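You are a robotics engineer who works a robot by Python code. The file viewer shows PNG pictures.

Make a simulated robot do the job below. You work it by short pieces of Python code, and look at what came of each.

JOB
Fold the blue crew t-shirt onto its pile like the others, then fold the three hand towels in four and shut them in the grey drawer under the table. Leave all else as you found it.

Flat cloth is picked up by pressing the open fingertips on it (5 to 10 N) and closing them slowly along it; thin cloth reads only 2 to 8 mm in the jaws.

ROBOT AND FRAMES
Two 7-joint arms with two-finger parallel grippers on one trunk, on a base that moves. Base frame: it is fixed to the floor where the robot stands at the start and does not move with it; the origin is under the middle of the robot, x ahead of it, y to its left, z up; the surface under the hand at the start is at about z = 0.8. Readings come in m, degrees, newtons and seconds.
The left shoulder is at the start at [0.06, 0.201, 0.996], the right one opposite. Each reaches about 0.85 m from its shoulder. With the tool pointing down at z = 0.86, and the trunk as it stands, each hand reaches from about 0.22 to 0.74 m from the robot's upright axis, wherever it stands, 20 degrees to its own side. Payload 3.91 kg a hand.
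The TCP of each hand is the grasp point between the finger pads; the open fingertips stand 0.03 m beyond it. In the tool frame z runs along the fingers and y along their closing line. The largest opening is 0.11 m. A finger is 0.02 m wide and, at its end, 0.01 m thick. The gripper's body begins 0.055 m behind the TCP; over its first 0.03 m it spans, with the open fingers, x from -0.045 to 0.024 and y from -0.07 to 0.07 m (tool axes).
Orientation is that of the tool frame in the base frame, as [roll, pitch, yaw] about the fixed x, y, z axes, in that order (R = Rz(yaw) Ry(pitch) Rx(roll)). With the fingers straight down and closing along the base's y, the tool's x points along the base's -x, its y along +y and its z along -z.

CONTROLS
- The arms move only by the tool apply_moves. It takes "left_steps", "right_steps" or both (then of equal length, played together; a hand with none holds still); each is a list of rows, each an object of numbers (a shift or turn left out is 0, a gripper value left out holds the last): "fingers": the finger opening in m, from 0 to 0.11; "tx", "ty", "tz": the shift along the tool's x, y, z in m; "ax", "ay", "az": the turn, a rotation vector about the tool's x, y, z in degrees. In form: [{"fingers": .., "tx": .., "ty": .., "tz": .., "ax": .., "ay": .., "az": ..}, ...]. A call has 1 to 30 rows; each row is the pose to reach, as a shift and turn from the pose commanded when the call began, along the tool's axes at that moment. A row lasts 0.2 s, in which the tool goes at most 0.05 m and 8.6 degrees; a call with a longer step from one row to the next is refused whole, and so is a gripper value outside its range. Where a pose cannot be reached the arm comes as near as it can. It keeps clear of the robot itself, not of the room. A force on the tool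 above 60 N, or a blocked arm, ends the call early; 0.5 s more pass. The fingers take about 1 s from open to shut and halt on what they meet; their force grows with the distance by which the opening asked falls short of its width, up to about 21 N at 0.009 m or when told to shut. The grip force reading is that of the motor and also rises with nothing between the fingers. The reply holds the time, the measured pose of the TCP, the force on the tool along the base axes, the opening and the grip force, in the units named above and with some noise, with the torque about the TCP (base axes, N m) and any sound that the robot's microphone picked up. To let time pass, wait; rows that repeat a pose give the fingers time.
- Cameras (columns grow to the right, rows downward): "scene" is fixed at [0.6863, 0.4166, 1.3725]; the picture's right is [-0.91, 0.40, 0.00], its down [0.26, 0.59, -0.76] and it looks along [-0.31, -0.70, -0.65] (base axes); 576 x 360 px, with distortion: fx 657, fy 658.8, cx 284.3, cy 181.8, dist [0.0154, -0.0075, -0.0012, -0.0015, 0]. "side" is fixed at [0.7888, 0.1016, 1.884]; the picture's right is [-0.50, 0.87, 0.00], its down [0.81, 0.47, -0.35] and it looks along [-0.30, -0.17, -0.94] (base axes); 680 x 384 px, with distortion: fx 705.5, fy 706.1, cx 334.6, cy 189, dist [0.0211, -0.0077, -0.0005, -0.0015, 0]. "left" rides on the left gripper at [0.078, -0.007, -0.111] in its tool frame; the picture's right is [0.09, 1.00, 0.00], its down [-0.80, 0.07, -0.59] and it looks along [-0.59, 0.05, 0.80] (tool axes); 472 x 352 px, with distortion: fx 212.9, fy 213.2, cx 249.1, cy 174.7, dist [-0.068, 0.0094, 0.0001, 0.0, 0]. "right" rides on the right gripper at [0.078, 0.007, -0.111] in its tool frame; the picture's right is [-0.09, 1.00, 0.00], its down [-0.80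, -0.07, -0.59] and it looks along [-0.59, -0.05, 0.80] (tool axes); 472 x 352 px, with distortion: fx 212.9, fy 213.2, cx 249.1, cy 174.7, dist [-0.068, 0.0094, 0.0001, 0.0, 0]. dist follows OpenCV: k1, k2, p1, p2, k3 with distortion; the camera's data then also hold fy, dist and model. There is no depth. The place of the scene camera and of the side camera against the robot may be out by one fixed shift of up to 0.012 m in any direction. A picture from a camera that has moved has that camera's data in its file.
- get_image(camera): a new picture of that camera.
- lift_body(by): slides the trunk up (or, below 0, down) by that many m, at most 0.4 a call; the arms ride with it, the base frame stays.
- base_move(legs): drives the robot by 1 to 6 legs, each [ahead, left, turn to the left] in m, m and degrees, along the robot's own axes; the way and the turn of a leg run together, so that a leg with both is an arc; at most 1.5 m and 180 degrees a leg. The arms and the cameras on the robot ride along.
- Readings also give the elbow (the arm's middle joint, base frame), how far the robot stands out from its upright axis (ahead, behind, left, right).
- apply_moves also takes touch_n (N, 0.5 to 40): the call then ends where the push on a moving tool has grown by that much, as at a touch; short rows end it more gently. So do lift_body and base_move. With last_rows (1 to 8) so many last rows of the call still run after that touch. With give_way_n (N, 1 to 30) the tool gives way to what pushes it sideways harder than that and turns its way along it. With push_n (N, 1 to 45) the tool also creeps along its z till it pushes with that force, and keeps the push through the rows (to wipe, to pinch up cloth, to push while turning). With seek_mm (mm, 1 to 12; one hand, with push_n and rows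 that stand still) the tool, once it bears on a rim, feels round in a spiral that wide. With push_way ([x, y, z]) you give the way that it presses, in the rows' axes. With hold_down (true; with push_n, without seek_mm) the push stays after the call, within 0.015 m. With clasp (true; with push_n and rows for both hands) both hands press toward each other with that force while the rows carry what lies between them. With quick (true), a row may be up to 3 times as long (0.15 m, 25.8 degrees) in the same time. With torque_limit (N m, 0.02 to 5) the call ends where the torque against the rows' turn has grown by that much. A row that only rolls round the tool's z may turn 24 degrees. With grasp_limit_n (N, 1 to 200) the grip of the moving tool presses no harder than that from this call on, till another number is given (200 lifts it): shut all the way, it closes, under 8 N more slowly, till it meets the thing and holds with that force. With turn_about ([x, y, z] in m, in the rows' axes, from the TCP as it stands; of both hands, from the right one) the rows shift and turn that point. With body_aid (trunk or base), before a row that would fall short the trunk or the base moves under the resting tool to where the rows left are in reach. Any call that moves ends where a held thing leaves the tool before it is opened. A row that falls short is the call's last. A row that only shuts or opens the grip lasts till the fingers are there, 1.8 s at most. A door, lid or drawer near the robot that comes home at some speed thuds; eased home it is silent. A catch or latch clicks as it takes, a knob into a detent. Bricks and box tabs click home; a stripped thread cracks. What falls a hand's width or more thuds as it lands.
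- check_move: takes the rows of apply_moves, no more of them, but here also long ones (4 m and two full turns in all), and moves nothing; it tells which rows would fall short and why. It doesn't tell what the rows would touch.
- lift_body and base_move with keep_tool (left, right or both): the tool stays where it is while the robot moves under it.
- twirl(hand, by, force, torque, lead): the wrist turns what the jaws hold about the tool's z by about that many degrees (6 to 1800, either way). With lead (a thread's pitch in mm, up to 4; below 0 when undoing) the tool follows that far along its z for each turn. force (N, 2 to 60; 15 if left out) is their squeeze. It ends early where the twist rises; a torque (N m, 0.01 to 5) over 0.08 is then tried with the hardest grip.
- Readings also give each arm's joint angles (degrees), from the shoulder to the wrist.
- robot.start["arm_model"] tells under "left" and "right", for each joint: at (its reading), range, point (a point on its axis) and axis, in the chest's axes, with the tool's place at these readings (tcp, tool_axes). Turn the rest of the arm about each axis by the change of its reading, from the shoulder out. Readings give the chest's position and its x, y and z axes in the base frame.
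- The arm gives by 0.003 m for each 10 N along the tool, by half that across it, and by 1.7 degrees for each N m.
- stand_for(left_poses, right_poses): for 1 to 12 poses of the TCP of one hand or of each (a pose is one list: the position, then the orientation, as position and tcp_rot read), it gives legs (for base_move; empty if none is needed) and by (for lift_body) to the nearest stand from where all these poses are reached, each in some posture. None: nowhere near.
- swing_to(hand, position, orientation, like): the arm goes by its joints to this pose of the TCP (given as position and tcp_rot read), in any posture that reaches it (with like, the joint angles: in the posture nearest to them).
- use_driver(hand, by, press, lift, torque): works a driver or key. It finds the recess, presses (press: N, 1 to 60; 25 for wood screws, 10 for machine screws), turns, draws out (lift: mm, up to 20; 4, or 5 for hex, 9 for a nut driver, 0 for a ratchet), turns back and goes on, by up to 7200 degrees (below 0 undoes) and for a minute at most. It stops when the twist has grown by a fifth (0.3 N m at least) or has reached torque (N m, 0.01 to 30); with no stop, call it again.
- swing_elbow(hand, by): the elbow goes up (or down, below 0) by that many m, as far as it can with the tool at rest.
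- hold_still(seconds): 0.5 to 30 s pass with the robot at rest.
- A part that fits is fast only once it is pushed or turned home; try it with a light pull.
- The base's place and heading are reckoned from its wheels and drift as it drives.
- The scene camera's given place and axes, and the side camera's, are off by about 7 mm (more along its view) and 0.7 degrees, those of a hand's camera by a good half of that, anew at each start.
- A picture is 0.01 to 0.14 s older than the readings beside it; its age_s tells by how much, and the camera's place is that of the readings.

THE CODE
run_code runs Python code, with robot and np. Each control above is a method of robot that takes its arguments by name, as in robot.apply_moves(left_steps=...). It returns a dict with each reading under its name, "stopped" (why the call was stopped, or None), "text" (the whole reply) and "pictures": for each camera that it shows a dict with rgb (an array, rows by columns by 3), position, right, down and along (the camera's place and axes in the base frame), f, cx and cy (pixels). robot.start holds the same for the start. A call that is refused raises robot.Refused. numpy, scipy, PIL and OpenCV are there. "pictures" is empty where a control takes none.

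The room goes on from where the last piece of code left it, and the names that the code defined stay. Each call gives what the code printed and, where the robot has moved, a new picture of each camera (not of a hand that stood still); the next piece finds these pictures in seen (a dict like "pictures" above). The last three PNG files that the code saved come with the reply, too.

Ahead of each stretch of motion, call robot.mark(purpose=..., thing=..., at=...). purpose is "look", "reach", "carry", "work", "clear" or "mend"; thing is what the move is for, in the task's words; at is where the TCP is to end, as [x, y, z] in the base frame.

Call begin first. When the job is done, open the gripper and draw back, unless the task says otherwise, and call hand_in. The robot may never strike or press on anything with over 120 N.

Request:
begin()

```text
The code runs in /workdir/runs/start0.
time: 0.0
left_position: [0.4218, 0.144, 1.0209]
left_tcp_rot: [-179.9, 0.0, -179.9]
left_wrist_force: [0.0, 0.0, 0.0]
left_wrist_torque: [0.0, 0.0, 0.0]
left_opening: 0.11
left_finger_force: 0.1
left_joint angles: [-23.0, 16.9, -3.5, 97.0, -18.5, 73.8, 26.1]
left_elbow: [0.151, 0.276, 1.313]
right_position: [0.3811, -0.2305, 0.9626]
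right_tcp_rot: [180.0, -0.1, -180.0]
right_wrist_force: [0.0, 0.0, 0.0]
right_wrist_torque: [0.0, 0.0, 0.0]
right_opening: 0.11
right_finger_force: 0.0
right_joint angles: [-1.5, 9.3, 4.6, 112.0, -23.4, 63.0, 17.6]
right_elbow: [0.115, -0.314, 1.31]
trunk travel left (down, up): [-0.44, 0.15]
robot x, y, heading: [0.0013, 0.0027, 0.0]
stands out: [0.47, 0.29, 0.34, 0.38]
chest position: [0.0015, -0.0002, 0.9962]
chest axes: [[1.0, 0.0, -0.0015], [0.0, 1.0, 0.0002], [0.0015, -0.0002, 1.0]]
at 0 s; pictures: scene, right, left, side
```

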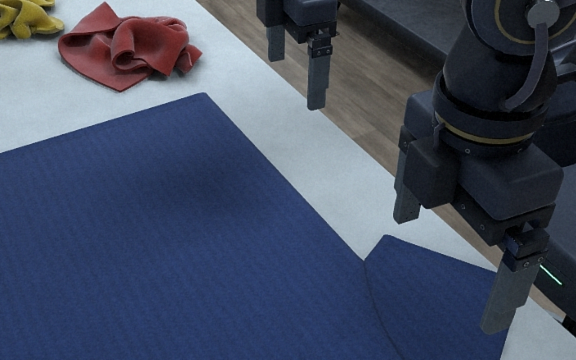

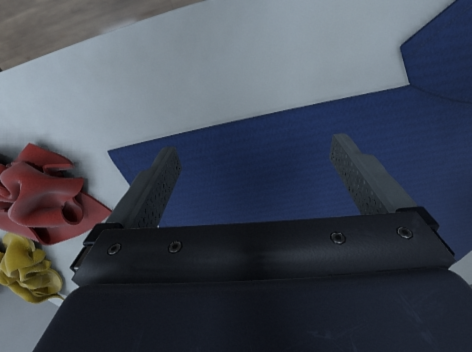

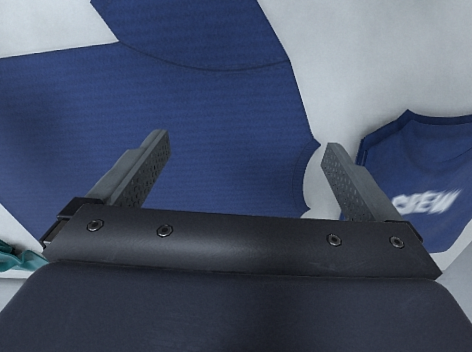

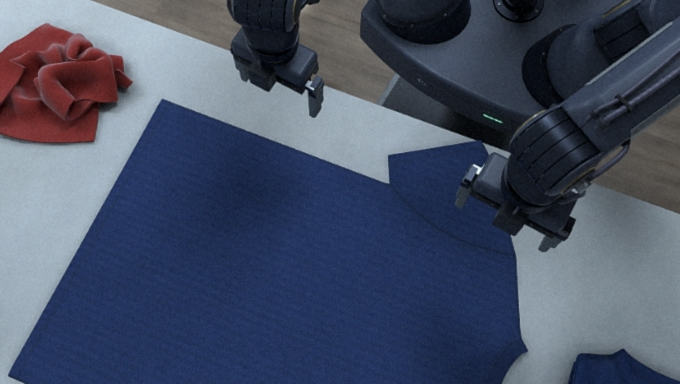

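```python
import numpy as np, cv2, json
from PIL import Image
from scipy.spatial.transform import Rotation as Rot
print(robot.start.keys())
for k,v in robot.start['pictures'].items():
    print(k,{kk:(vv if kk!='rgb' else vv.shape) for kk,vv in v.items()})
print(robot.start['arm_model'])
print([m for m in dir(robot) if not m.startswith('_')])
def save(p,name,s=3):
    im=p['rgb'] if isinstance(p,dict) else p
    Image.fromarray(cv2.resize(np.asarray(im),None,fx=s,fy=s,interpolation=cv2.INTER_CUBIC)).save(name)
P=robot.start['pictures']
save(P['left'],'a.png');save(P['right'],'b.png');save(P['side'],'c.png',2)
```

```text
dict_keys(['stopped', 'text', 'time', 'left_position', 'left_tcp_rot', 'left_wrist_force', 'left_wrist_torque', 'left_opening', 'left_finger_force', 'left_joint angles', 'left_elbow', 'right_position', 'right_tcp_rot', 'right_wrist_force', 'right_wrist_torque', 'right_opening', 'right_finger_force', 'right_joint angles', 'right_elbow', 'trunk travel left (down, up)', 'robot x, y, heading', 'stands out', 'chest position', 'chest axes', 'pictures', 'arm_model'])
scene {'position': array([0.6863, 0.4166, 1.3725]), 'right': array([-0.9147,  0.4041,  0.    ]), 'down': array([ 0.2618,  0.5927, -0.7617]), 'along': array([-0.3078, -0.6968, -0.6479]), 'f': 657.0, 'cx': 284.3, 'cy': 181.8, 'fy': 658.8, 'dist': array([ 0.0154, -0.0075, -0.0012, -0.0015,  0.    ]), 'model': 'radial', 'age_s': 0.027, 'rgb': (360, 576, 3)}
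right {'position': array([ 0.3031, -0.2231,  1.0742]), 'right': array([ 8.640e-02,  9.963e-01, -3.000e-04]), 'down': array([ 0.8025, -0.0695,  0.5927]), 'along': array([ 0.5904, -0.0515, -0.8055]), 'f': 212.9, 'cx': 249.1, 'cy': 174.7, 'fy': 213.2, 'dist': array([-0.068 ,  0.0094,  0.0001,  0.    ,  0.    ]), 'model': 'radial', 'age_s': 0.033, 'rgb': (352, 472, 3)}
left {'position': array([0.3442, 0.1366, 1.1317]), 'right': array([-0.0904,  0.9959, -0.0013]), 'down': array([0.8016, 0.0736, 0.5934]), 'along': array([ 0.5912,  0.0526, -0.8049]), 'f': 212.9, 'cx': 249.1, 'cy': 174.7, 'fy': 213.2, 'dist': array([-0.068 ,  0.0094,  0.0001,  0.    ,  0.    ]), 'model': 'radial', 'age_s': 0.047, 'rgb': (352, 472, 3)}
side {'position': array([0.7888, 0.1016, 1.884 ]), 'right': array([-0.4999,  0.8661,  0.    ]), 'down': array([ 0.812 ,  0.4687, -0.3479]), 'along': array([-0.3013, -0.1739, -0.9375]), 'f': 705.5, 'cx': 334.6, 'cy': 189.0, 'fy': 706.1, 'dist': array([ 0.0211, -0.0077, -0.0005, -0.0015,  0.    ]), 'model': 'radial', 'age_s': 0.02, 'rgb': (384, 680, 3)}
{'left': {'at': [-22.97, 16.95, -3.45, 97.0, -18.54, 73.77, 26.09], 'range': [[-129.0, 129.0], [-84.0, 118.0], [-147.0, 147.0], [2.0, 152.0], [-164.0, 164.0], [-115.0, 115.0], [-172.0, 172.0]], 'point': [[0.0588, 0.1464, -0.1509], [0.0585, 0.2016, 0.0003], [0.0856, 0.2241, 0.0954], [0.1488, 0.2764, 0.3173], [0.235, 0.2343, 0.2897], [0.4182, 0.1448, 0.2311], [0.4184, 0.1447, 0.1611]], 'axis': [[-0.0014, 0.3431, 0.9393], [0.3907, 0.8648, -0.3153], [-0.267, -0.2213, -0.9379], [0.3369, 0.8904, -0.3061], [-0.8636, 0.4218, 0.2763], [0.4387, 0.8986, -0.0005], [-0.0027, 0.0019, 1.0]], 'slides': [False, False, False, False, False, False, False], 'tcp': [0.4188, 0.1445, 0.0261], 'tool_axes': [[-1.0, -0.0012, -0.0027], [-0.0012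, 1.0, -0.0019], [0.0027, -0.0019, -1.0]]}, 'right': {'at': [-1.52, 9.34, 4.63, 111.98, -23.37, 62.97, 17.6], 'range': [[-129.0, 129.0], [-84.0, 118.0], [-147.0, 147.0], [2.0, 152.0], [-164.0, 164.0], [-115.0, 115.0], [-172.0, 172.0]], 'point': [[0.0588, -0.146, -0.1508], [0.0585, -0.2012, 0.0004], [0.0749, -0.2351, 0.0945], [0.1129, -0.3141, 0.3143], [0.1978, -0.2872, 0.269], [0.378, -0.23, 0.1728], [0.3781, -0.2301, 0.1028]], 'axis': [[0.0014, 0.3427, -0.9395], [-0.027, 0.9391, 0.3425], [0.1609, -0.3341, 0.9287], [-0.1066, 0.9296, 0.3529], [0.8496, 0.2695, -0.4533], [-0.3028, 0.9531, -0.0008], [0.0014, -0.0004, -1.0]], 'slides': [False, False, False, False, False, False, False], 'tcp': [0.3783, -0.2301, -0.0322], 'tool_axes': [[-1.0, -0.0004, -0.0014], [-0.0004, 1.0, -0.0004], [0.0014, -0.0004, -1.0]]}}
['Refused', 'start']
at 0 s; pictures: a.png, b.png, c.png
```

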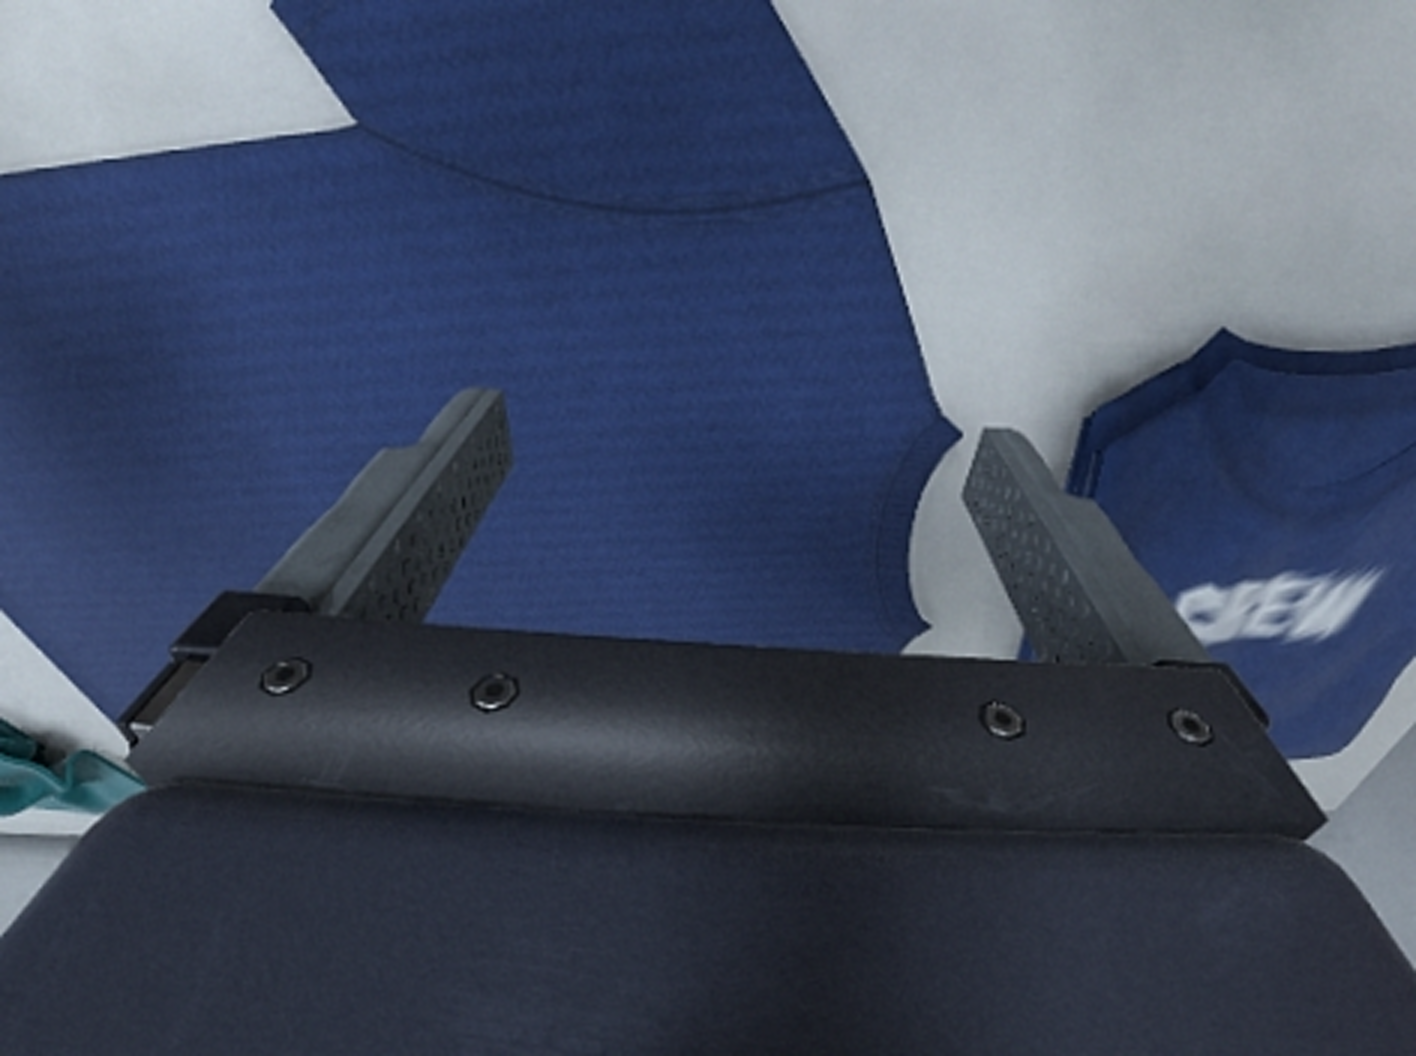

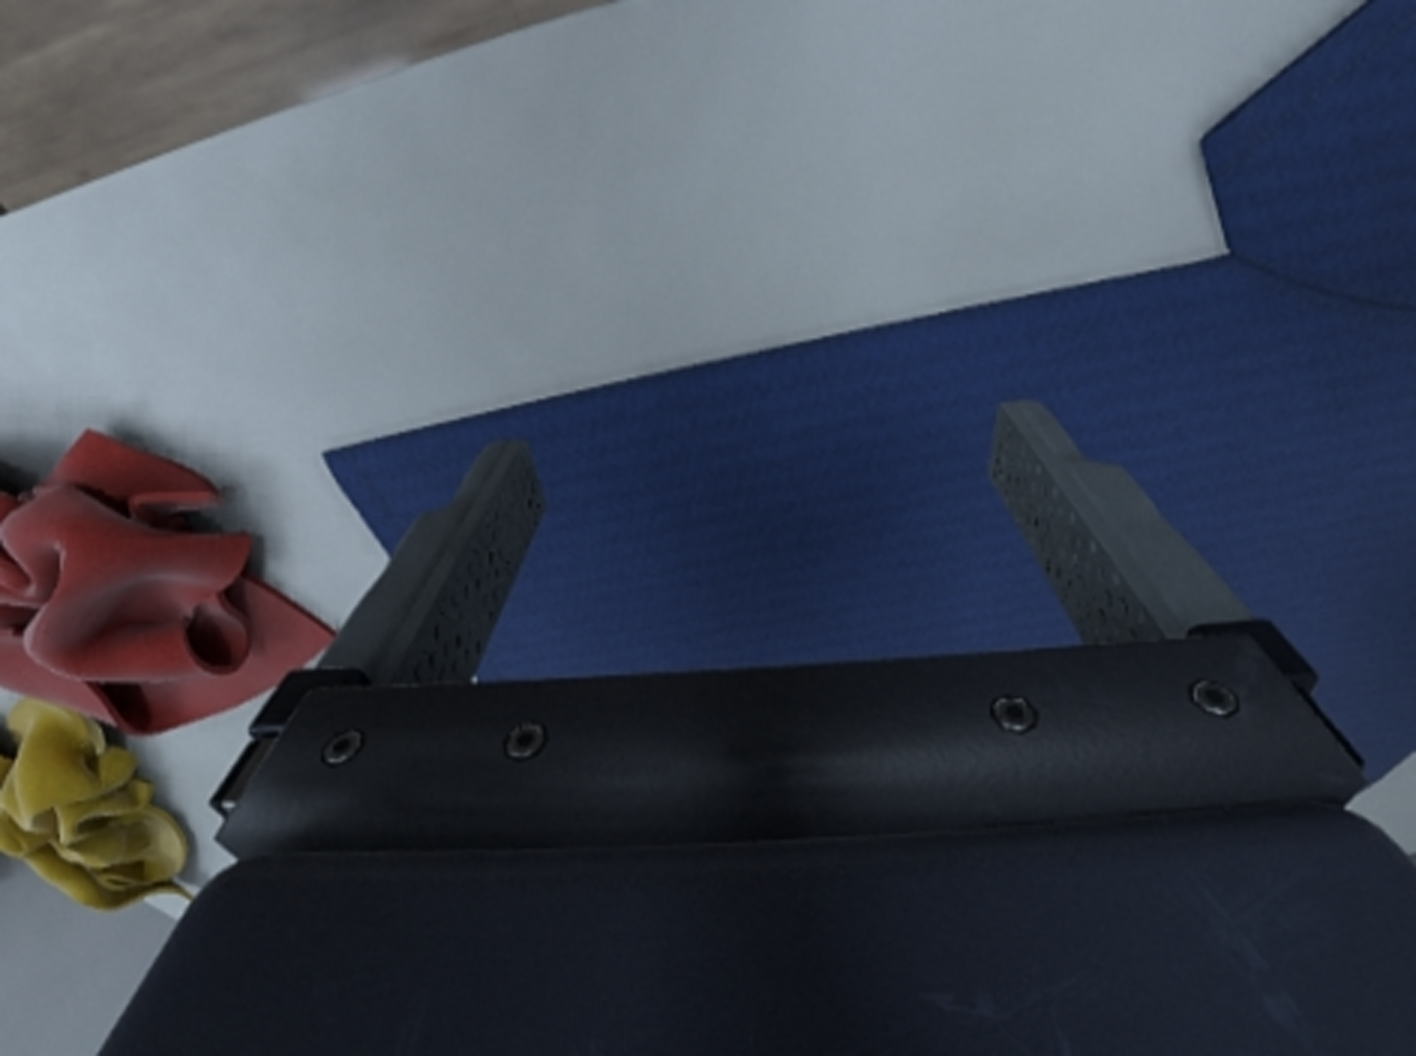

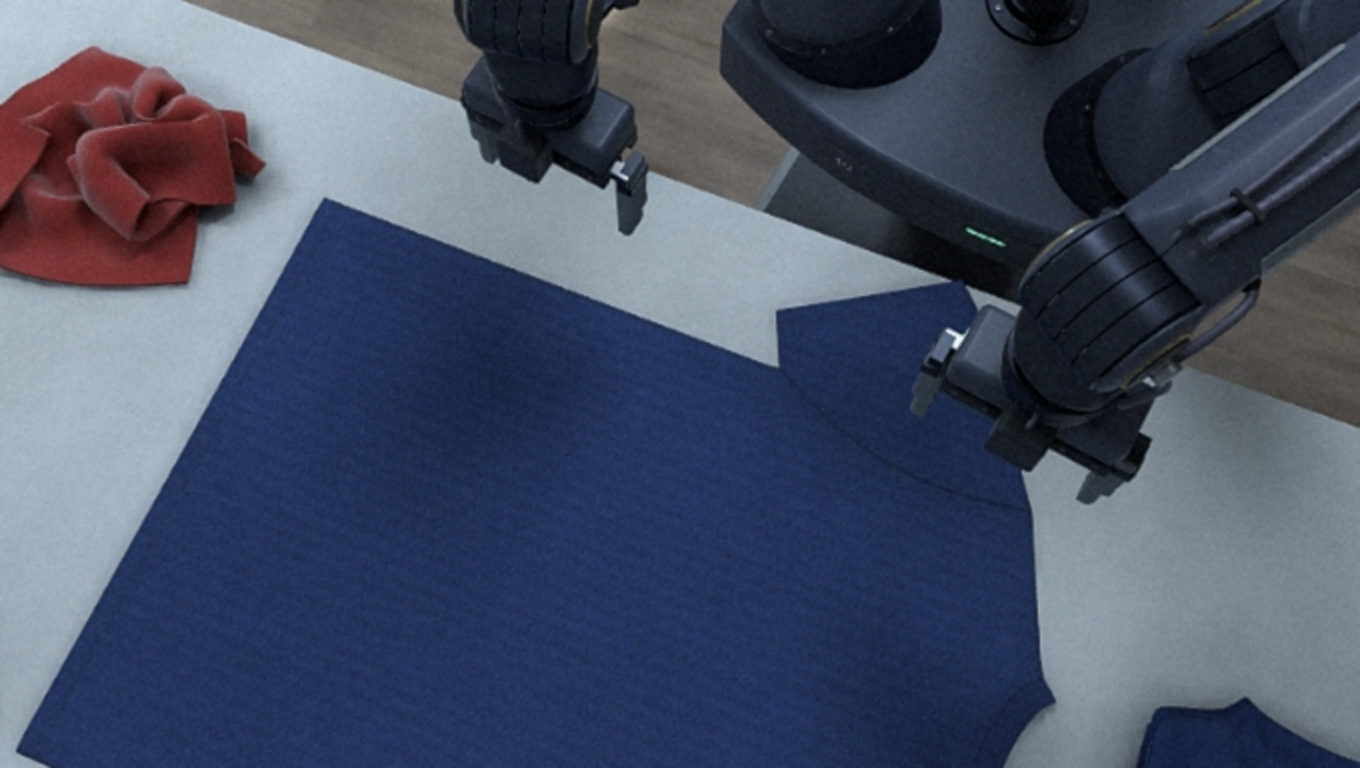

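```python
def Kd(p):
    return np.array([[p['f'],0,p['cx']],[0,p.get('fy',p['f']),p['cy']],[0,0,1.]]),np.array(p['dist'],float)
def Rc(p): return np.array([p['right'],p['down'],p['along']])
def ray(p,u,v):
    K,d=Kd(p)
    n=cv2.undistortPointsIter(np.array([[[u,v]]],float),K,d,None,None,(3,50,1e-9))[0,0]
    r=Rc(p).T@np.array([n[0],n[1],1]);return r/np.linalg.norm(r)
def hit(p,u,v,z=0.8):
    r=ray(p,u,v);o=np.array(p['position']);return o+r*(z-o[2])/r[2]
def proj(p,X):
    X=np.asarray(X,float);c=(X-np.array(p['position']))@Rc(p).T
    x=c[...,0]/c[...,2];y=c[...,1]/c[...,2];K,d=Kd(p);r2=x*x+y*y
    k=1+d[0]*r2+d[1]*r2*r2+d[4]*r2**3
    xd=x*k+2*d[2]*x*y+d[3]*(r2+2*x*x);yd=y*k+d[2]*(r2+2*y*y)+2*d[3]*x*y
    u=K[0,0]*xd+K[0,2];v=K[1,1]*yd+K[1,2]
    bad=(c[...,2]<=0.01)|(r2>4)
    return np.where(bad,-1e3,u),np.where(bad,-1e3,v)
def tri(obs):
    A=np.zeros((3,3));b=np.zeros(3)
    for p,u,v in obs:
        r=ray(p,u,v);M=np.eye(3)-np.outer(r,r);A+=M;b+=M@np.array(p['position'])
    X=np.linalg.solve(A,b)
    return X,[float(np.linalg.norm(np.cross(X-np.array(p['position']),ray(p,u,v)))) for p,u,v in obs]
def ortho(p,xr=(0.1,1.2),yr=(-1.0,0.8),z=0.8,res=0.0015,grid=0.1,gain=1.0):
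    xs=np.arange(xr[1],xr[0],-res);ys=np.arange(yr[1],yr[0],-res)
    X,Y=np.meshgrid(xs,ys,indexing='ij')
    u,v=proj(p,np.stack([X,Y,np.full_like(X,z)],-1))
    im=cv2.remap(np.ascontiguousarray(p['rgb']),u.astype(np.float32),v.astype(np.float32),cv2.INTER_CUBIC)
    im=np.clip(im.astype(float)*gain,0,255).astype(np.uint8)
    if grid:
        ov=im.copy()
        for x in np.arange(np.ceil(xr[0]/grid)*grid,xr[1],grid):
            r=int(round((xr[1]-x)/res));cv2.line(ov,(0,r),(im.shape[1],r),(255,255,0),1)
        for y in np.arange(np.ceil(yr[0]/grid)*grid,yr[1],grid):
            c=int(round((yr[1]-y)/res));cv2.line(ov,(c,0),(c,im.shape[0]),(255,255,0),1)
        im=cv2.addWeighted(im,0.75,ov,0.25,0)
        for x in np.arange(np.ceil(xr[0]/grid)*grid,xr[1],grid):
            r=int(round((xr[1]-x)/res));cv2.putText(im,'%.2f'%x,(2,r-2),0,0.4,(255,80,80),1)
        for y in np.arange(np.ceil(yr[0]/grid)*grid,yr[1],grid):
            c=int(round((yr[1]-y)/res));cv2.putText(im,'%.2f'%y,(c+2,12),0,0.4,(255,80,80),1)
    return im
def sv(im,n): Image.fromarray(im).save(n)
np.set_printoptions(precision=4,suppress=True)
print('hem near',tri([(P['side'],162.5,99.3),(P['scene'],204,93),(P['right'],107.5,151)]))
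print('armpit',tri([(P['side'],389,183.5),(P['scene'],364,261),(P['right'],409.5,84),(P['left'],119,41)]))
print('sleeve',tri([(P['side'],388,155.5),(P['scene'],386,235),(P['right'],400,47.5)]))
print('neck',tri([(P['side'],527.5,350.5),(P['left'],320.5,144.5)]))
sv(ortho(P['side'],gain=1.3),'a.png');sv(ortho(P['left'],gain=1.3),'b.png');sv(ortho(P['right'],gain=1.3),'c.png')
```

```text
hem near (array([ 0.4431, -0.4444,  0.8011]), [0.007406707168374032, 0.002831918963544917, 0.006075085579438032])
armpit (array([ 0.3822, -0.0307,  0.8013]), [0.006494872799594078, 0.004333847096964598, 0.004463486940489629, 0.009397122017318146])
sleeve (array([ 0.3411, -0.0529,  0.801 ]), [0.0034201683389515195, 0.002382692847748487, 0.004063673134332071])
neck (array([0.5168, 0.2841, 0.7869]), [0.0006742098311949053, 0.0006742098311948955])
at 0 s; pictures: a.png, b.png, c.png
```

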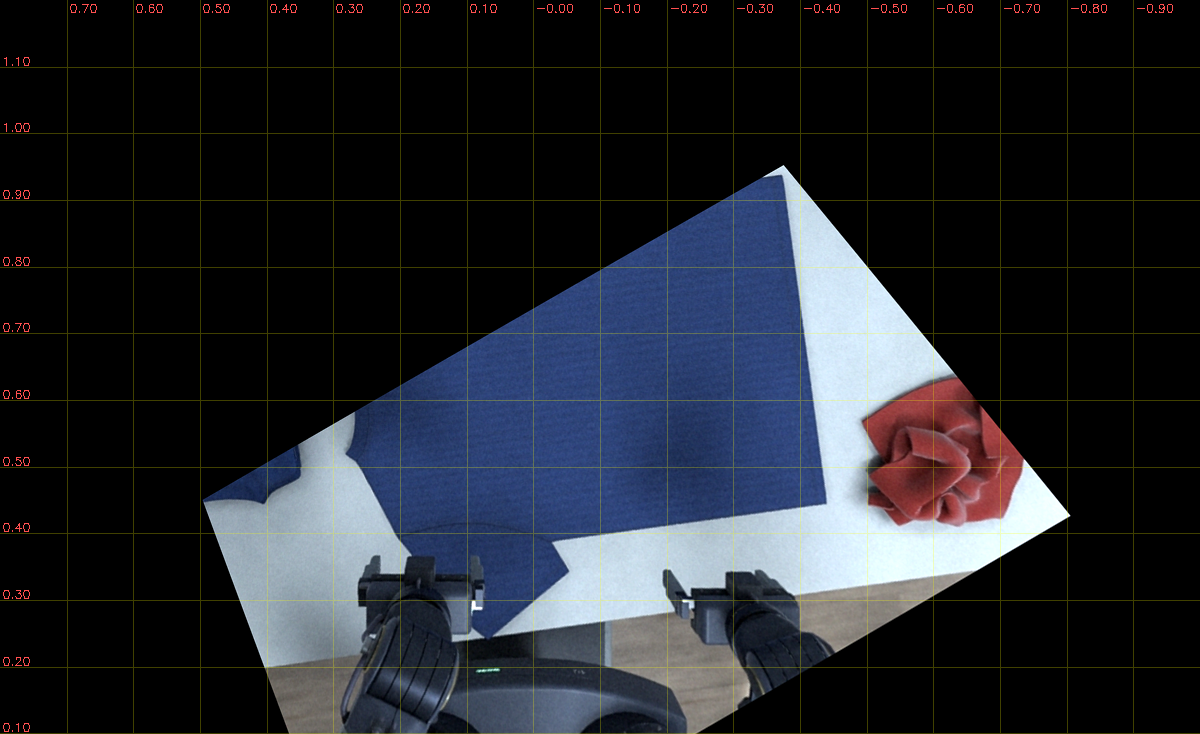

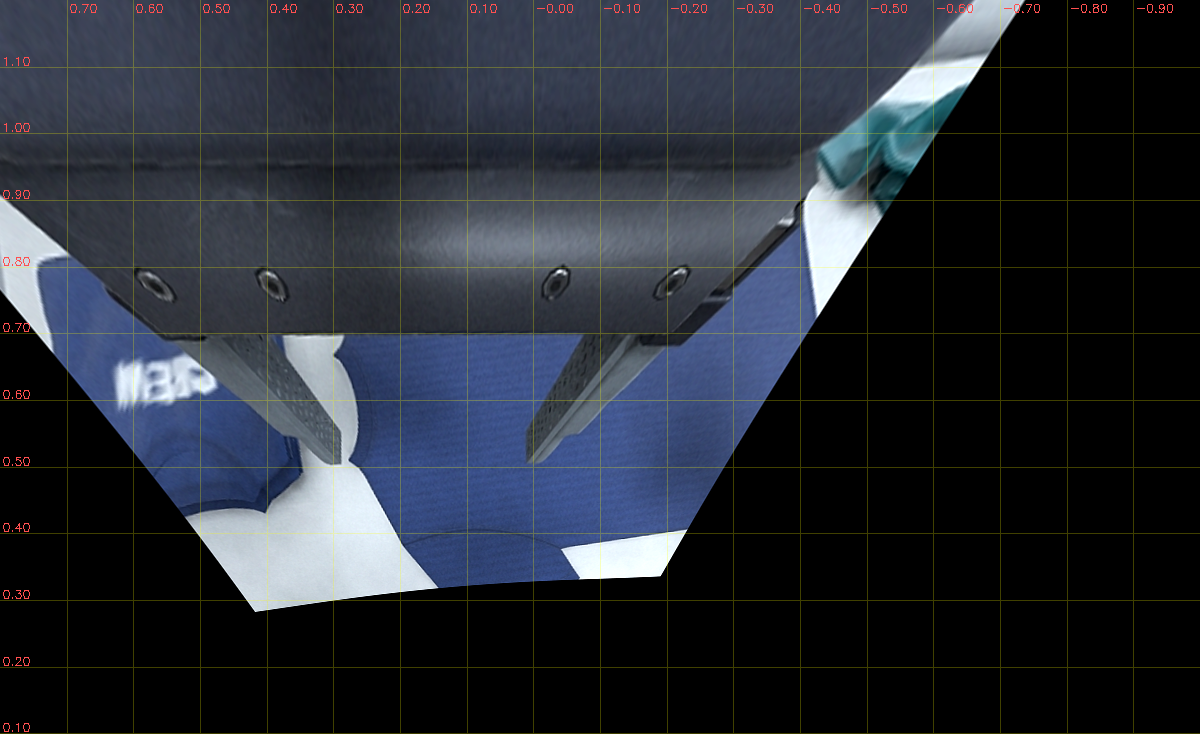

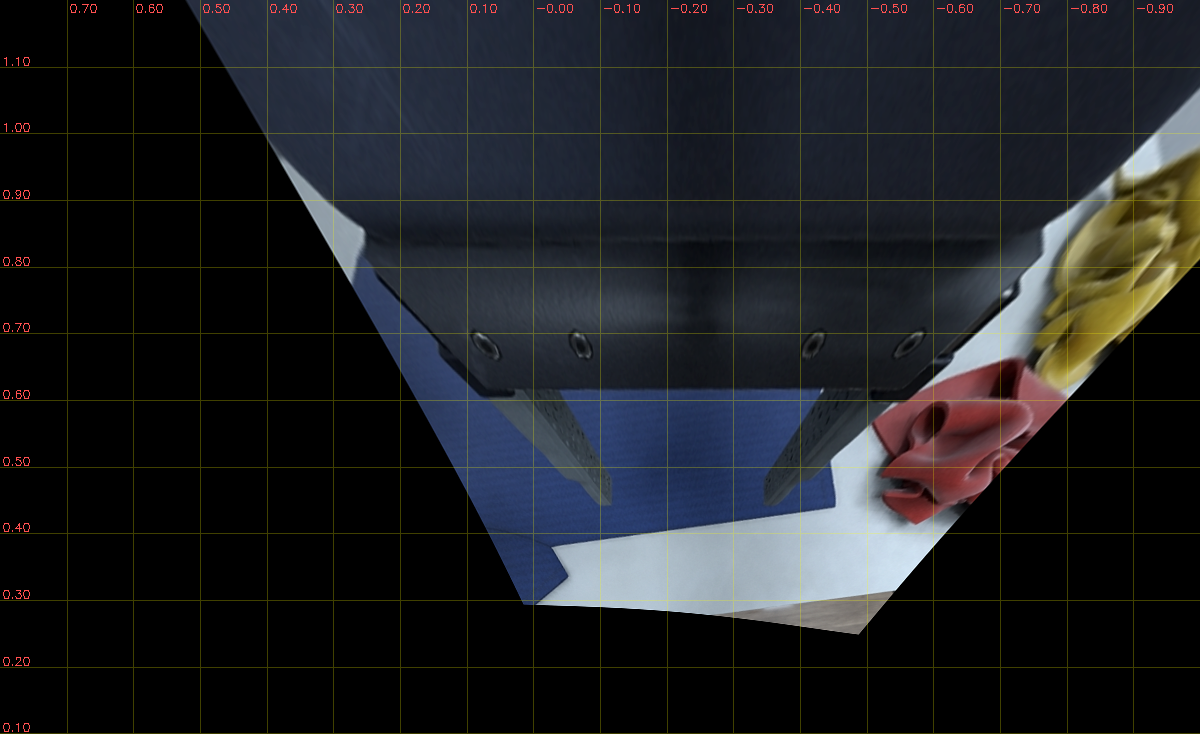

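```python
print('led',tri([(P['side'],483,115.5),(P['scene'],540,264)]),tri([(P['side'],502,122),(P['scene'],561,285)]))
def avg(cam,n=6):
    ps=[robot.get_image(camera=cam) for _ in range(n)]
    ps=[p['pictures'][cam] if 'pictures' in p else p for p in ps]
    q=dict(ps[-1]);q['rgb']=np.mean([p['rgb'].astype(float) for p in ps],0).round().astype(np.uint8);return q
L=avg('left');S=avg('side')
def crop(p,x0,y0,x1,y1,s=6,gain=1.5,tick=10):
    im=np.clip(p['rgb'][y0:y1,x0:x1].astype(float)*gain,0,255).astype(np.uint8)
    im=cv2.resize(im,None,fx=s,fy=s,interpolation=cv2.INTER_CUBIC)
    for x in range((x0//tick+1)*tick,x1,tick):
        c=int((x-x0+0.5)*s);cv2.line(im,(c,0),(c,6),(255,255,0),1)
        if x%(2*tick)==0:cv2.putText(im,str(x),(c-12,18),0,0.4,(255,255,0),1)
    for y in range((y0//tick+1)*tick,y1,tick):
        c=int((y-y0+0.5)*s);cv2.line(im,(0,c),(6,c),(255,255,0),1)
        if y%(2*tick)==0:cv2.putText(im,str(y),(8,c+4),0,0.4,(255,255,0),1)
    return im
sv(crop(L,320,90,472,280,6,1.8),'a.png');sv(crop(S,540,320,680,384,8,1.8),'b.png')
sv(ortho(L,(0.35,0.9),(0.25,0.75),z=0.825,res=0.0006,grid=0.05,gain=1.8),'c.png')
```

```text
led (array([0.1936, 0.0527, 0.7918]), [0.0003825023399161727, 0.00038250233991610666]) (array([0.1871, 0.0855, 0.7865]), [0.0011411106671486882, 0.0011411106671486632])
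at 0 s; pictures: a.png, b.png, c.png
```

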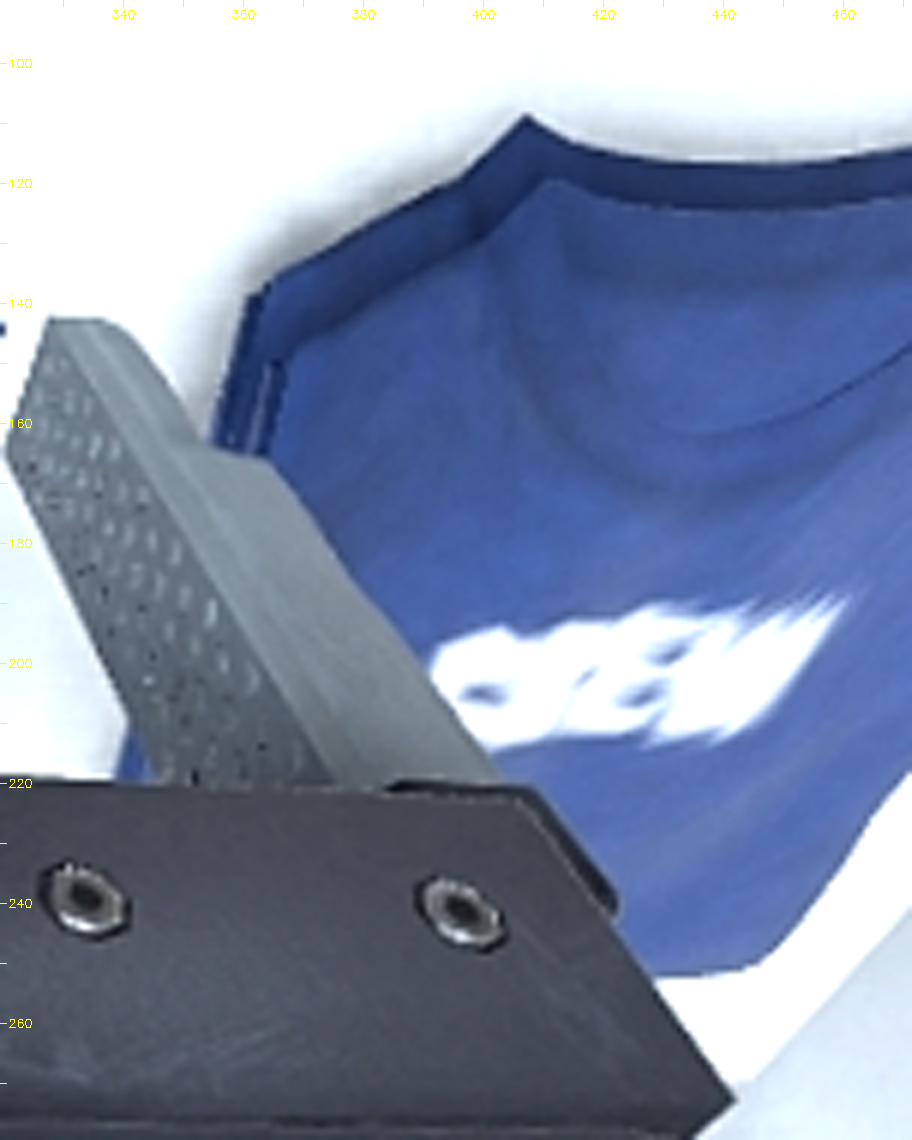

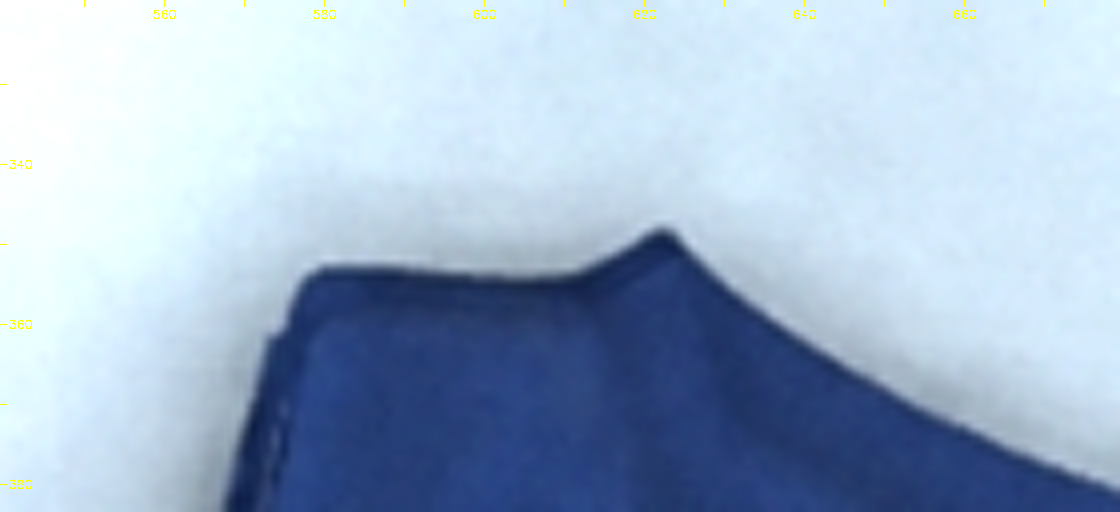

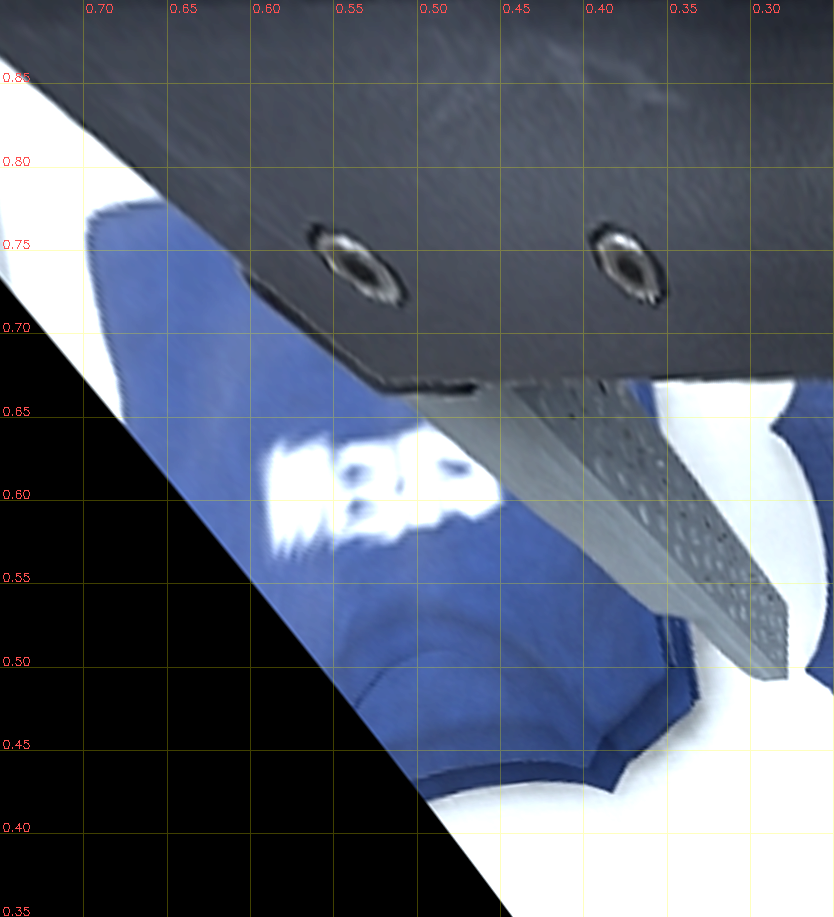

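```python
for a,b in [((411,119.3),(622.5,352)),((367,149),(579,360)),((407,108.3),(622.3,348)),((364,136),(579,353))]:
    print(tri([(L,*a),(S,*b)]))
# table edge direction
e=[hit(S,*q) for q in [(91,0),(378,105),(679,213.5)]]
print(e,np.degrees(np.arctan2(e[0][0]-e[2][0],e[2][1]-e[0][1])))
TH=np.radians(7.7);U=np.array([np.cos(TH),np.sin(TH),0]);V=np.array([-np.sin(TH),np.cos(TH),0]);Z=np.array([0,0,1.])
def uv(X): X=np.asarray(X);return np.array([X@U,X@V,X[2]])
def W(u,v,z): return u*U+v*V+z*Z
for z in (0.825,0.84,0.85):
    print(z)
    for n,q in dict(tip=(411,119.3),sh=(367,149),side=(341,219),corner=(446,250),lside=(471,218),neckc=(438,162)).items(): print(n,uv(hit(L,*q,z)))
for n,q in dict(hemN=(162.5,99.3),hemF=(8.5,375),armpit=(389,183.5),cuffL=(388,155.5),cuffT=(481,140.5),neck=(527.5,350.5),shoulder=(515.5,255)).items(): print(n,uv(hit(S,*q)))
for n,q in dict(armpit=(119,41),neck=(320.5,144.5),neckF=(310,208.5),shoulder=(290,61)).items(): print('L',n,uv(hit(L,*q)))
for n,q in dict(hemN=(107.5,151),armpit=(409.5,84),cuffL=(400,47.5)).items(): print('R',n,uv(hit(P['right'],*q)))
for n,q in dict(hemN=(204,93),armpit=(364,261),cuffL=(386,235)).items(): print('Sc',n,uv(hit(P['scene'],*q)))
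```

```text
(array([0.4483, 0.4094, 0.8058]), [0.004953482760659116, 0.0049534827606591385])
(array([0.4997, 0.3503, 0.8221]), [0.00028088277943437824, 0.0002808827794345147])
(array([0.4368, 0.4122, 0.7833]), [0.003668126194444161, 0.003668126194443986])
(array([0.4854, 0.3499, 0.8015]), [0.0010465838596174844, 0.0010465838596174432])
[array([ 0.345 , -0.6631,  0.8   ]), array([ 0.2703, -0.1117,  0.8   ]), array([0.1991, 0.4032, 0.8   ])] 7.79309586797114
0.825
tip [0.4892 0.3355 0.825 ]
sh [0.5404 0.2787 0.825 ]
side [0.7119 0.2713 0.825 ]
corner [0.8544 0.5882 0.825 ]
lside [0.7304 0.5828 0.825 ]
neckc [0.5715 0.4204 0.825 ]
0.84
tip [0.4828 0.3234 0.84  ]
sh [0.5315 0.2694 0.84  ]
side [0.6947 0.2624 0.84  ]
corner [0.8302 0.5638 0.84  ]
lside [0.7123 0.5587 0.84  ]
neckc [0.5611 0.4042 0.84  ]
0.85
tip [0.4786 0.3154 0.85  ]
sh [0.5256 0.2632 0.85  ]
side [0.6832 0.2564 0.85  ]
corner [0.814  0.5475 0.85  ]
lside [0.7002 0.5426 0.85  ]
neckc [0.5542 0.3934 0.85  ]
hemN [ 0.3834 -0.4929  0.8   ]
hemF [ 0.8789 -0.4934  0.8   ]
armpit [ 0.3803 -0.0785  0.8   ]
cuffL [ 0.3342 -0.0977  0.8   ]
cuffT [0.2494 0.0373 0.8   ]
neck [0.553  0.2104 0.8   ]
shoulder [0.4175 0.1497 0.8   ]
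L armpit [ 0.3686 -0.0904  0.8   ]
L neck [0.543 0.207 0.8  ]
L neckF [0.702  0.2084 0.8   ]
L shoulder [0.4073 0.1445 0.8   ]
R hemN [ 0.3765 -0.5064  0.8   ]
R armpit [ 0.3728 -0.0767  0.8   ]
R cuffL [ 0.3275 -0.0957  0.8   ]
Sc hemN [ 0.379  -0.5057  0.8   ]
Sc armpit [ 0.379  -0.0812  0.8   ]
Sc cuffL [ 0.33   -0.1017  0.8   ]
at 0 s; pictures: none, as the robot has not moved
```

```python
from scipy.interpolate import CubicSpline, PchipInterpolator
from scipy.spatial.transform import Slerp
ST={'r':robot.start}
R0=np.diag([-1.,1,-1])
def Rt(yaw=0,pitch=0,roll=0):
    # yaw relative to the table's axes; pitch>0: fingers point ahead; roll>0: fingers point left
    return Rot.from_euler('z',yaw+np.degrees(TH),degrees=True).as_matrix()@Rot.from_euler('x',roll,degrees=True).as_matrix()@Rot.from_euler('y',-pitch,degrees=True).as_matrix()@R0
def pose(h):
    r=ST['r'];return np.array(r[h+'_position'],float),Rot.from_euler('xyz',r[h+'_tcp_rot'],degrees=True).as_matrix()
def tip(h):
    p,R=pose(h);return p+0.03*R[:,2]
FG={'left':0.11,'right':0.11}
def rep(r,full=False):
    ST['r']=r
    print('t=%.1f stopped=%s'%(r['time'],r['stopped']))
    for h in('left','right'):
        print(' ',h[0],'tip uv',uv(tip(h)),'F',r[h+'_wrist_force'],'open',r[h+'_opening'],'grip',r[h+'_finger_force'],'q',r[h+'_joint angles'])
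    known=('time','left_','right_','trunk travel','robot x','stands out','chest')
    ex=[l for l in r['text'].split('\n') if l.strip() and (full or not l.startswith(known))]
    if ex: print('  ',' | '.join(ex))
    return r
def rows_of(h,seq):
    p0,Ra=pose(h);out=[]
    for p,R,f in seq:
        t=Ra.T@(p-p0);a=Rot.from_matrix(Ra.T@R).as_rotvec(degrees=True)
        d=dict(tx=t[0],ty=t[1],tz=t[2],ax=a[0],ay=a[1],az=a[2])
        if f is not None:d['fingers']=float(np.clip(f,0,0.11))
        out.append({k:float(v) for k,v in d.items()})
    return out
def WP(u,v,z,R=None,f=None): # fingertip waypoint in table axes
    return (W(u,v,z),R,f)
def curve(h,wps):
    p0,Ra=pose(h);ps=[tip(h)];Rs=[Ra];fs=[FG[h]]
    for p,R,f in wps:
        ps.append(np.array(p,float));Rs.append(Rs[-1] if R is None else R);fs.append(fs[-1] if f is None else f)
    return np.array(ps),Rot.from_matrix(np.array(Rs)),np.array(fs)
def plan(left=None,right=None,speed=0.2,rs=35,n=None,ease=0.25):
    C={h:curve(h,w) for h,w in(('left',left),('right',right)) if w}
    seg=None
    for h,(ps,Rs,fs) in C.items():
        d=np.maximum(np.linalg.norm(np.diff(ps,axis=0),axis=1)/speed,np.degrees((Rs[:-1].inv()*Rs[1:]).magnitude())/rs)
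        d=np.maximum(d,np.abs(np.diff(fs))/0.15)
        seg=d if seg is None else np.maximum(seg,d)
    seg=np.maximum(seg,0.02);T=np.r_[0,np.cumsum(seg)]
    N=n or max(2,int(np.ceil(T[-1]/0.2/(1-ease*0.5))))
    while True:
        x=(np.arange(N)+0.5)/N;w=np.minimum(1,0.25+0.75*np.minimum(x,1-x)/max(ease*0.6,1e-6));s=np.cumsum(w)/w.sum()*T[-1];s[-1]=T[-1];s=np.minimum(s,T[-1])
        out={};ok=True
        for h,(ps,Rs,fs) in C.items():
            pp=PchipInterpolator(T,ps)(s);RR=Slerp(T,Rs)(s);ff=np.interp(s,T,fs)
            M=RR.as_matrix();tc=pp-0.03*M[:,:,2]
            ch=np.ptp(fs)>1e-6
            out[h]=[(tc[i],M[i],ff[i] if ch else None) for i in range(N)]
            al=np.vstack([pose(h)[0],tc]);aR=Rot.from_matrix(np.concatenate([[pose(h)[1]],M]))
            if np.linalg.norm(np.diff(al,axis=0),axis=1).max()>0.048 or np.degrees((aR[:-1].inv()*aR[1:]).magnitude()).max()>8.3: ok=False
        if ok:return out
        N+=1
def run(seqs,quiet=False,**kw):
    N=len(next(iter(seqs.values())));k=int(np.ceil(N/30));b=np.linspace(0,N,k+1).round().astype(int)
    for i in range(k):
        r=robot.apply_moves(**{h+'_steps':rows_of(h,s[b[i]:b[i+1]]) for h,s in seqs.items()},**kw);ST['r']=r
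        for h,s in seqs.items():
            if s[b[i+1]-1][2] is not None:FG[h]=s[b[i+1]-1][2]
        if r['stopped']:break
    if not quiet:rep(r)
    for h,s in seqs.items():
        e=np.linalg.norm(pose(h)[0]-s[-1][0])
        if e>0.004:print('  !',h,'off by %.3f'%e)
    return r
def chk(seqs):
    N=len(next(iter(seqs.values())));idx=np.unique(np.linspace(0,N-1,min(N,30)).round().astype(int))
    r=robot.check_move(**{h+'_steps':rows_of(h,[s[i] for i in idx]) for h,s in seqs.items()})
    print(N,'rows:',r['text'] if isinstance(r,dict) else r);return r
def go(left=None,right=None,speed=0.2,rs=35,n=None,ease=0.25,quiet=False,**kw):
    return run(plan(left,right,speed,rs,n,ease),quiet=quiet,**kw)
def mark(p,t,at): robot.mark(purpose=p,thing=t,at=[float(x) for x in at])
s=plan(left=[WP(0.283,0.005,0.86,Rt(0,0)),WP(0.283,0.005,0.8),WP(0.48,0.005,0.98),WP(0.68,0.005,0.81,Rt(0,-5))],
       right=[WP(0.39,-0.468,0.86,Rt(0,30)),WP(0.39,-0.468,0.8),WP(0.48,-0.468,0.89,Rt(0,0)),WP(0.57,-0.468,0.81,Rt(0,-20))])
r=chk(s);print(r.keys())
```

```text
27 rows: right hand would fall short: row 25, 26, 27 (row 25: joint 4 at its end (1 is at the shoulder); short by 0.005 m and 1.0 degrees; no clear posture reaches the last pose from here; it does with the base 0.1 m ahead and 0.0 to the left; it does with the tool turned by [4.0, -30.0, 0.0] degrees about the base axes; with body_aid the robot looks for a place from which the rows are in reach)
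dict_keys(['stopped', 'text', 'right hand would fall short', 'pictures'])
at 0 s; pictures: scene, side
```

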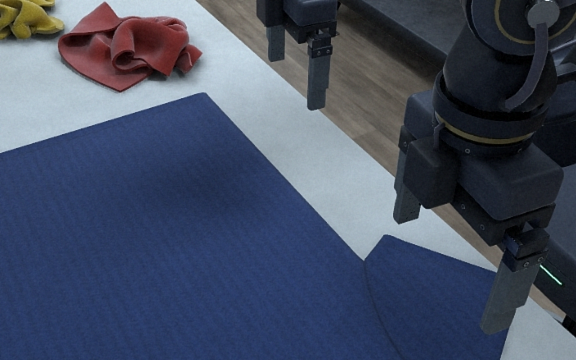

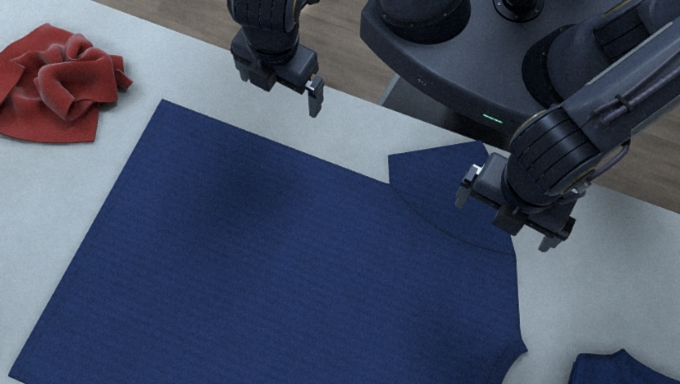

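```python
mark('reach','blue crew t-shirt: near sleeve and hem corner',W(0.285,0.005,0.85))
r=go(left=[WP(0.31,0.025,0.89,Rt(0,0),0.06),WP(0.285,0.005,0.82,Rt(0,0),0.045)],
     right=[WP(0.38,-0.43,0.88,Rt(0,17),0.06),WP(0.392,-0.467,0.82,Rt(0,20),0.045)])
def show(*cams,s=2,gain=1.4):
    for c,n in zip(cams,'abc'):
        p=avg(c,3);LAST[c]=p;sv(crop(p,0,0,p['rgb'].shape[1],p['rgb'].shape[0],s,gain,20),n+'.png')
LAST={}
show('left','right')
```

```text
t=2.7 stopped=None
  l tip uv [0.2849 0.005  0.82  ] F [-0.3, -0.3, 0.5] open 0.045 grip 0.0 q [-39.0, 29.8, -1.8, 129.6, -26.1, 36.0, 68.3]
  r tip uv [ 0.3915 -0.4667  0.8205] F [0.0, 0.1, -0.1] open 0.0452 grip 0.0 q [30.0, 21.0, -1.8, 108.3, -6.7, 24.9, -37.4]
   left joints allow a turn about the tool's z of: [280.0, -170.0] | right joints allow a turn about the tool's z of: [270.0, -180.0]
at 3 s; pictures: scene, right, left, side, a.png, b.png
```

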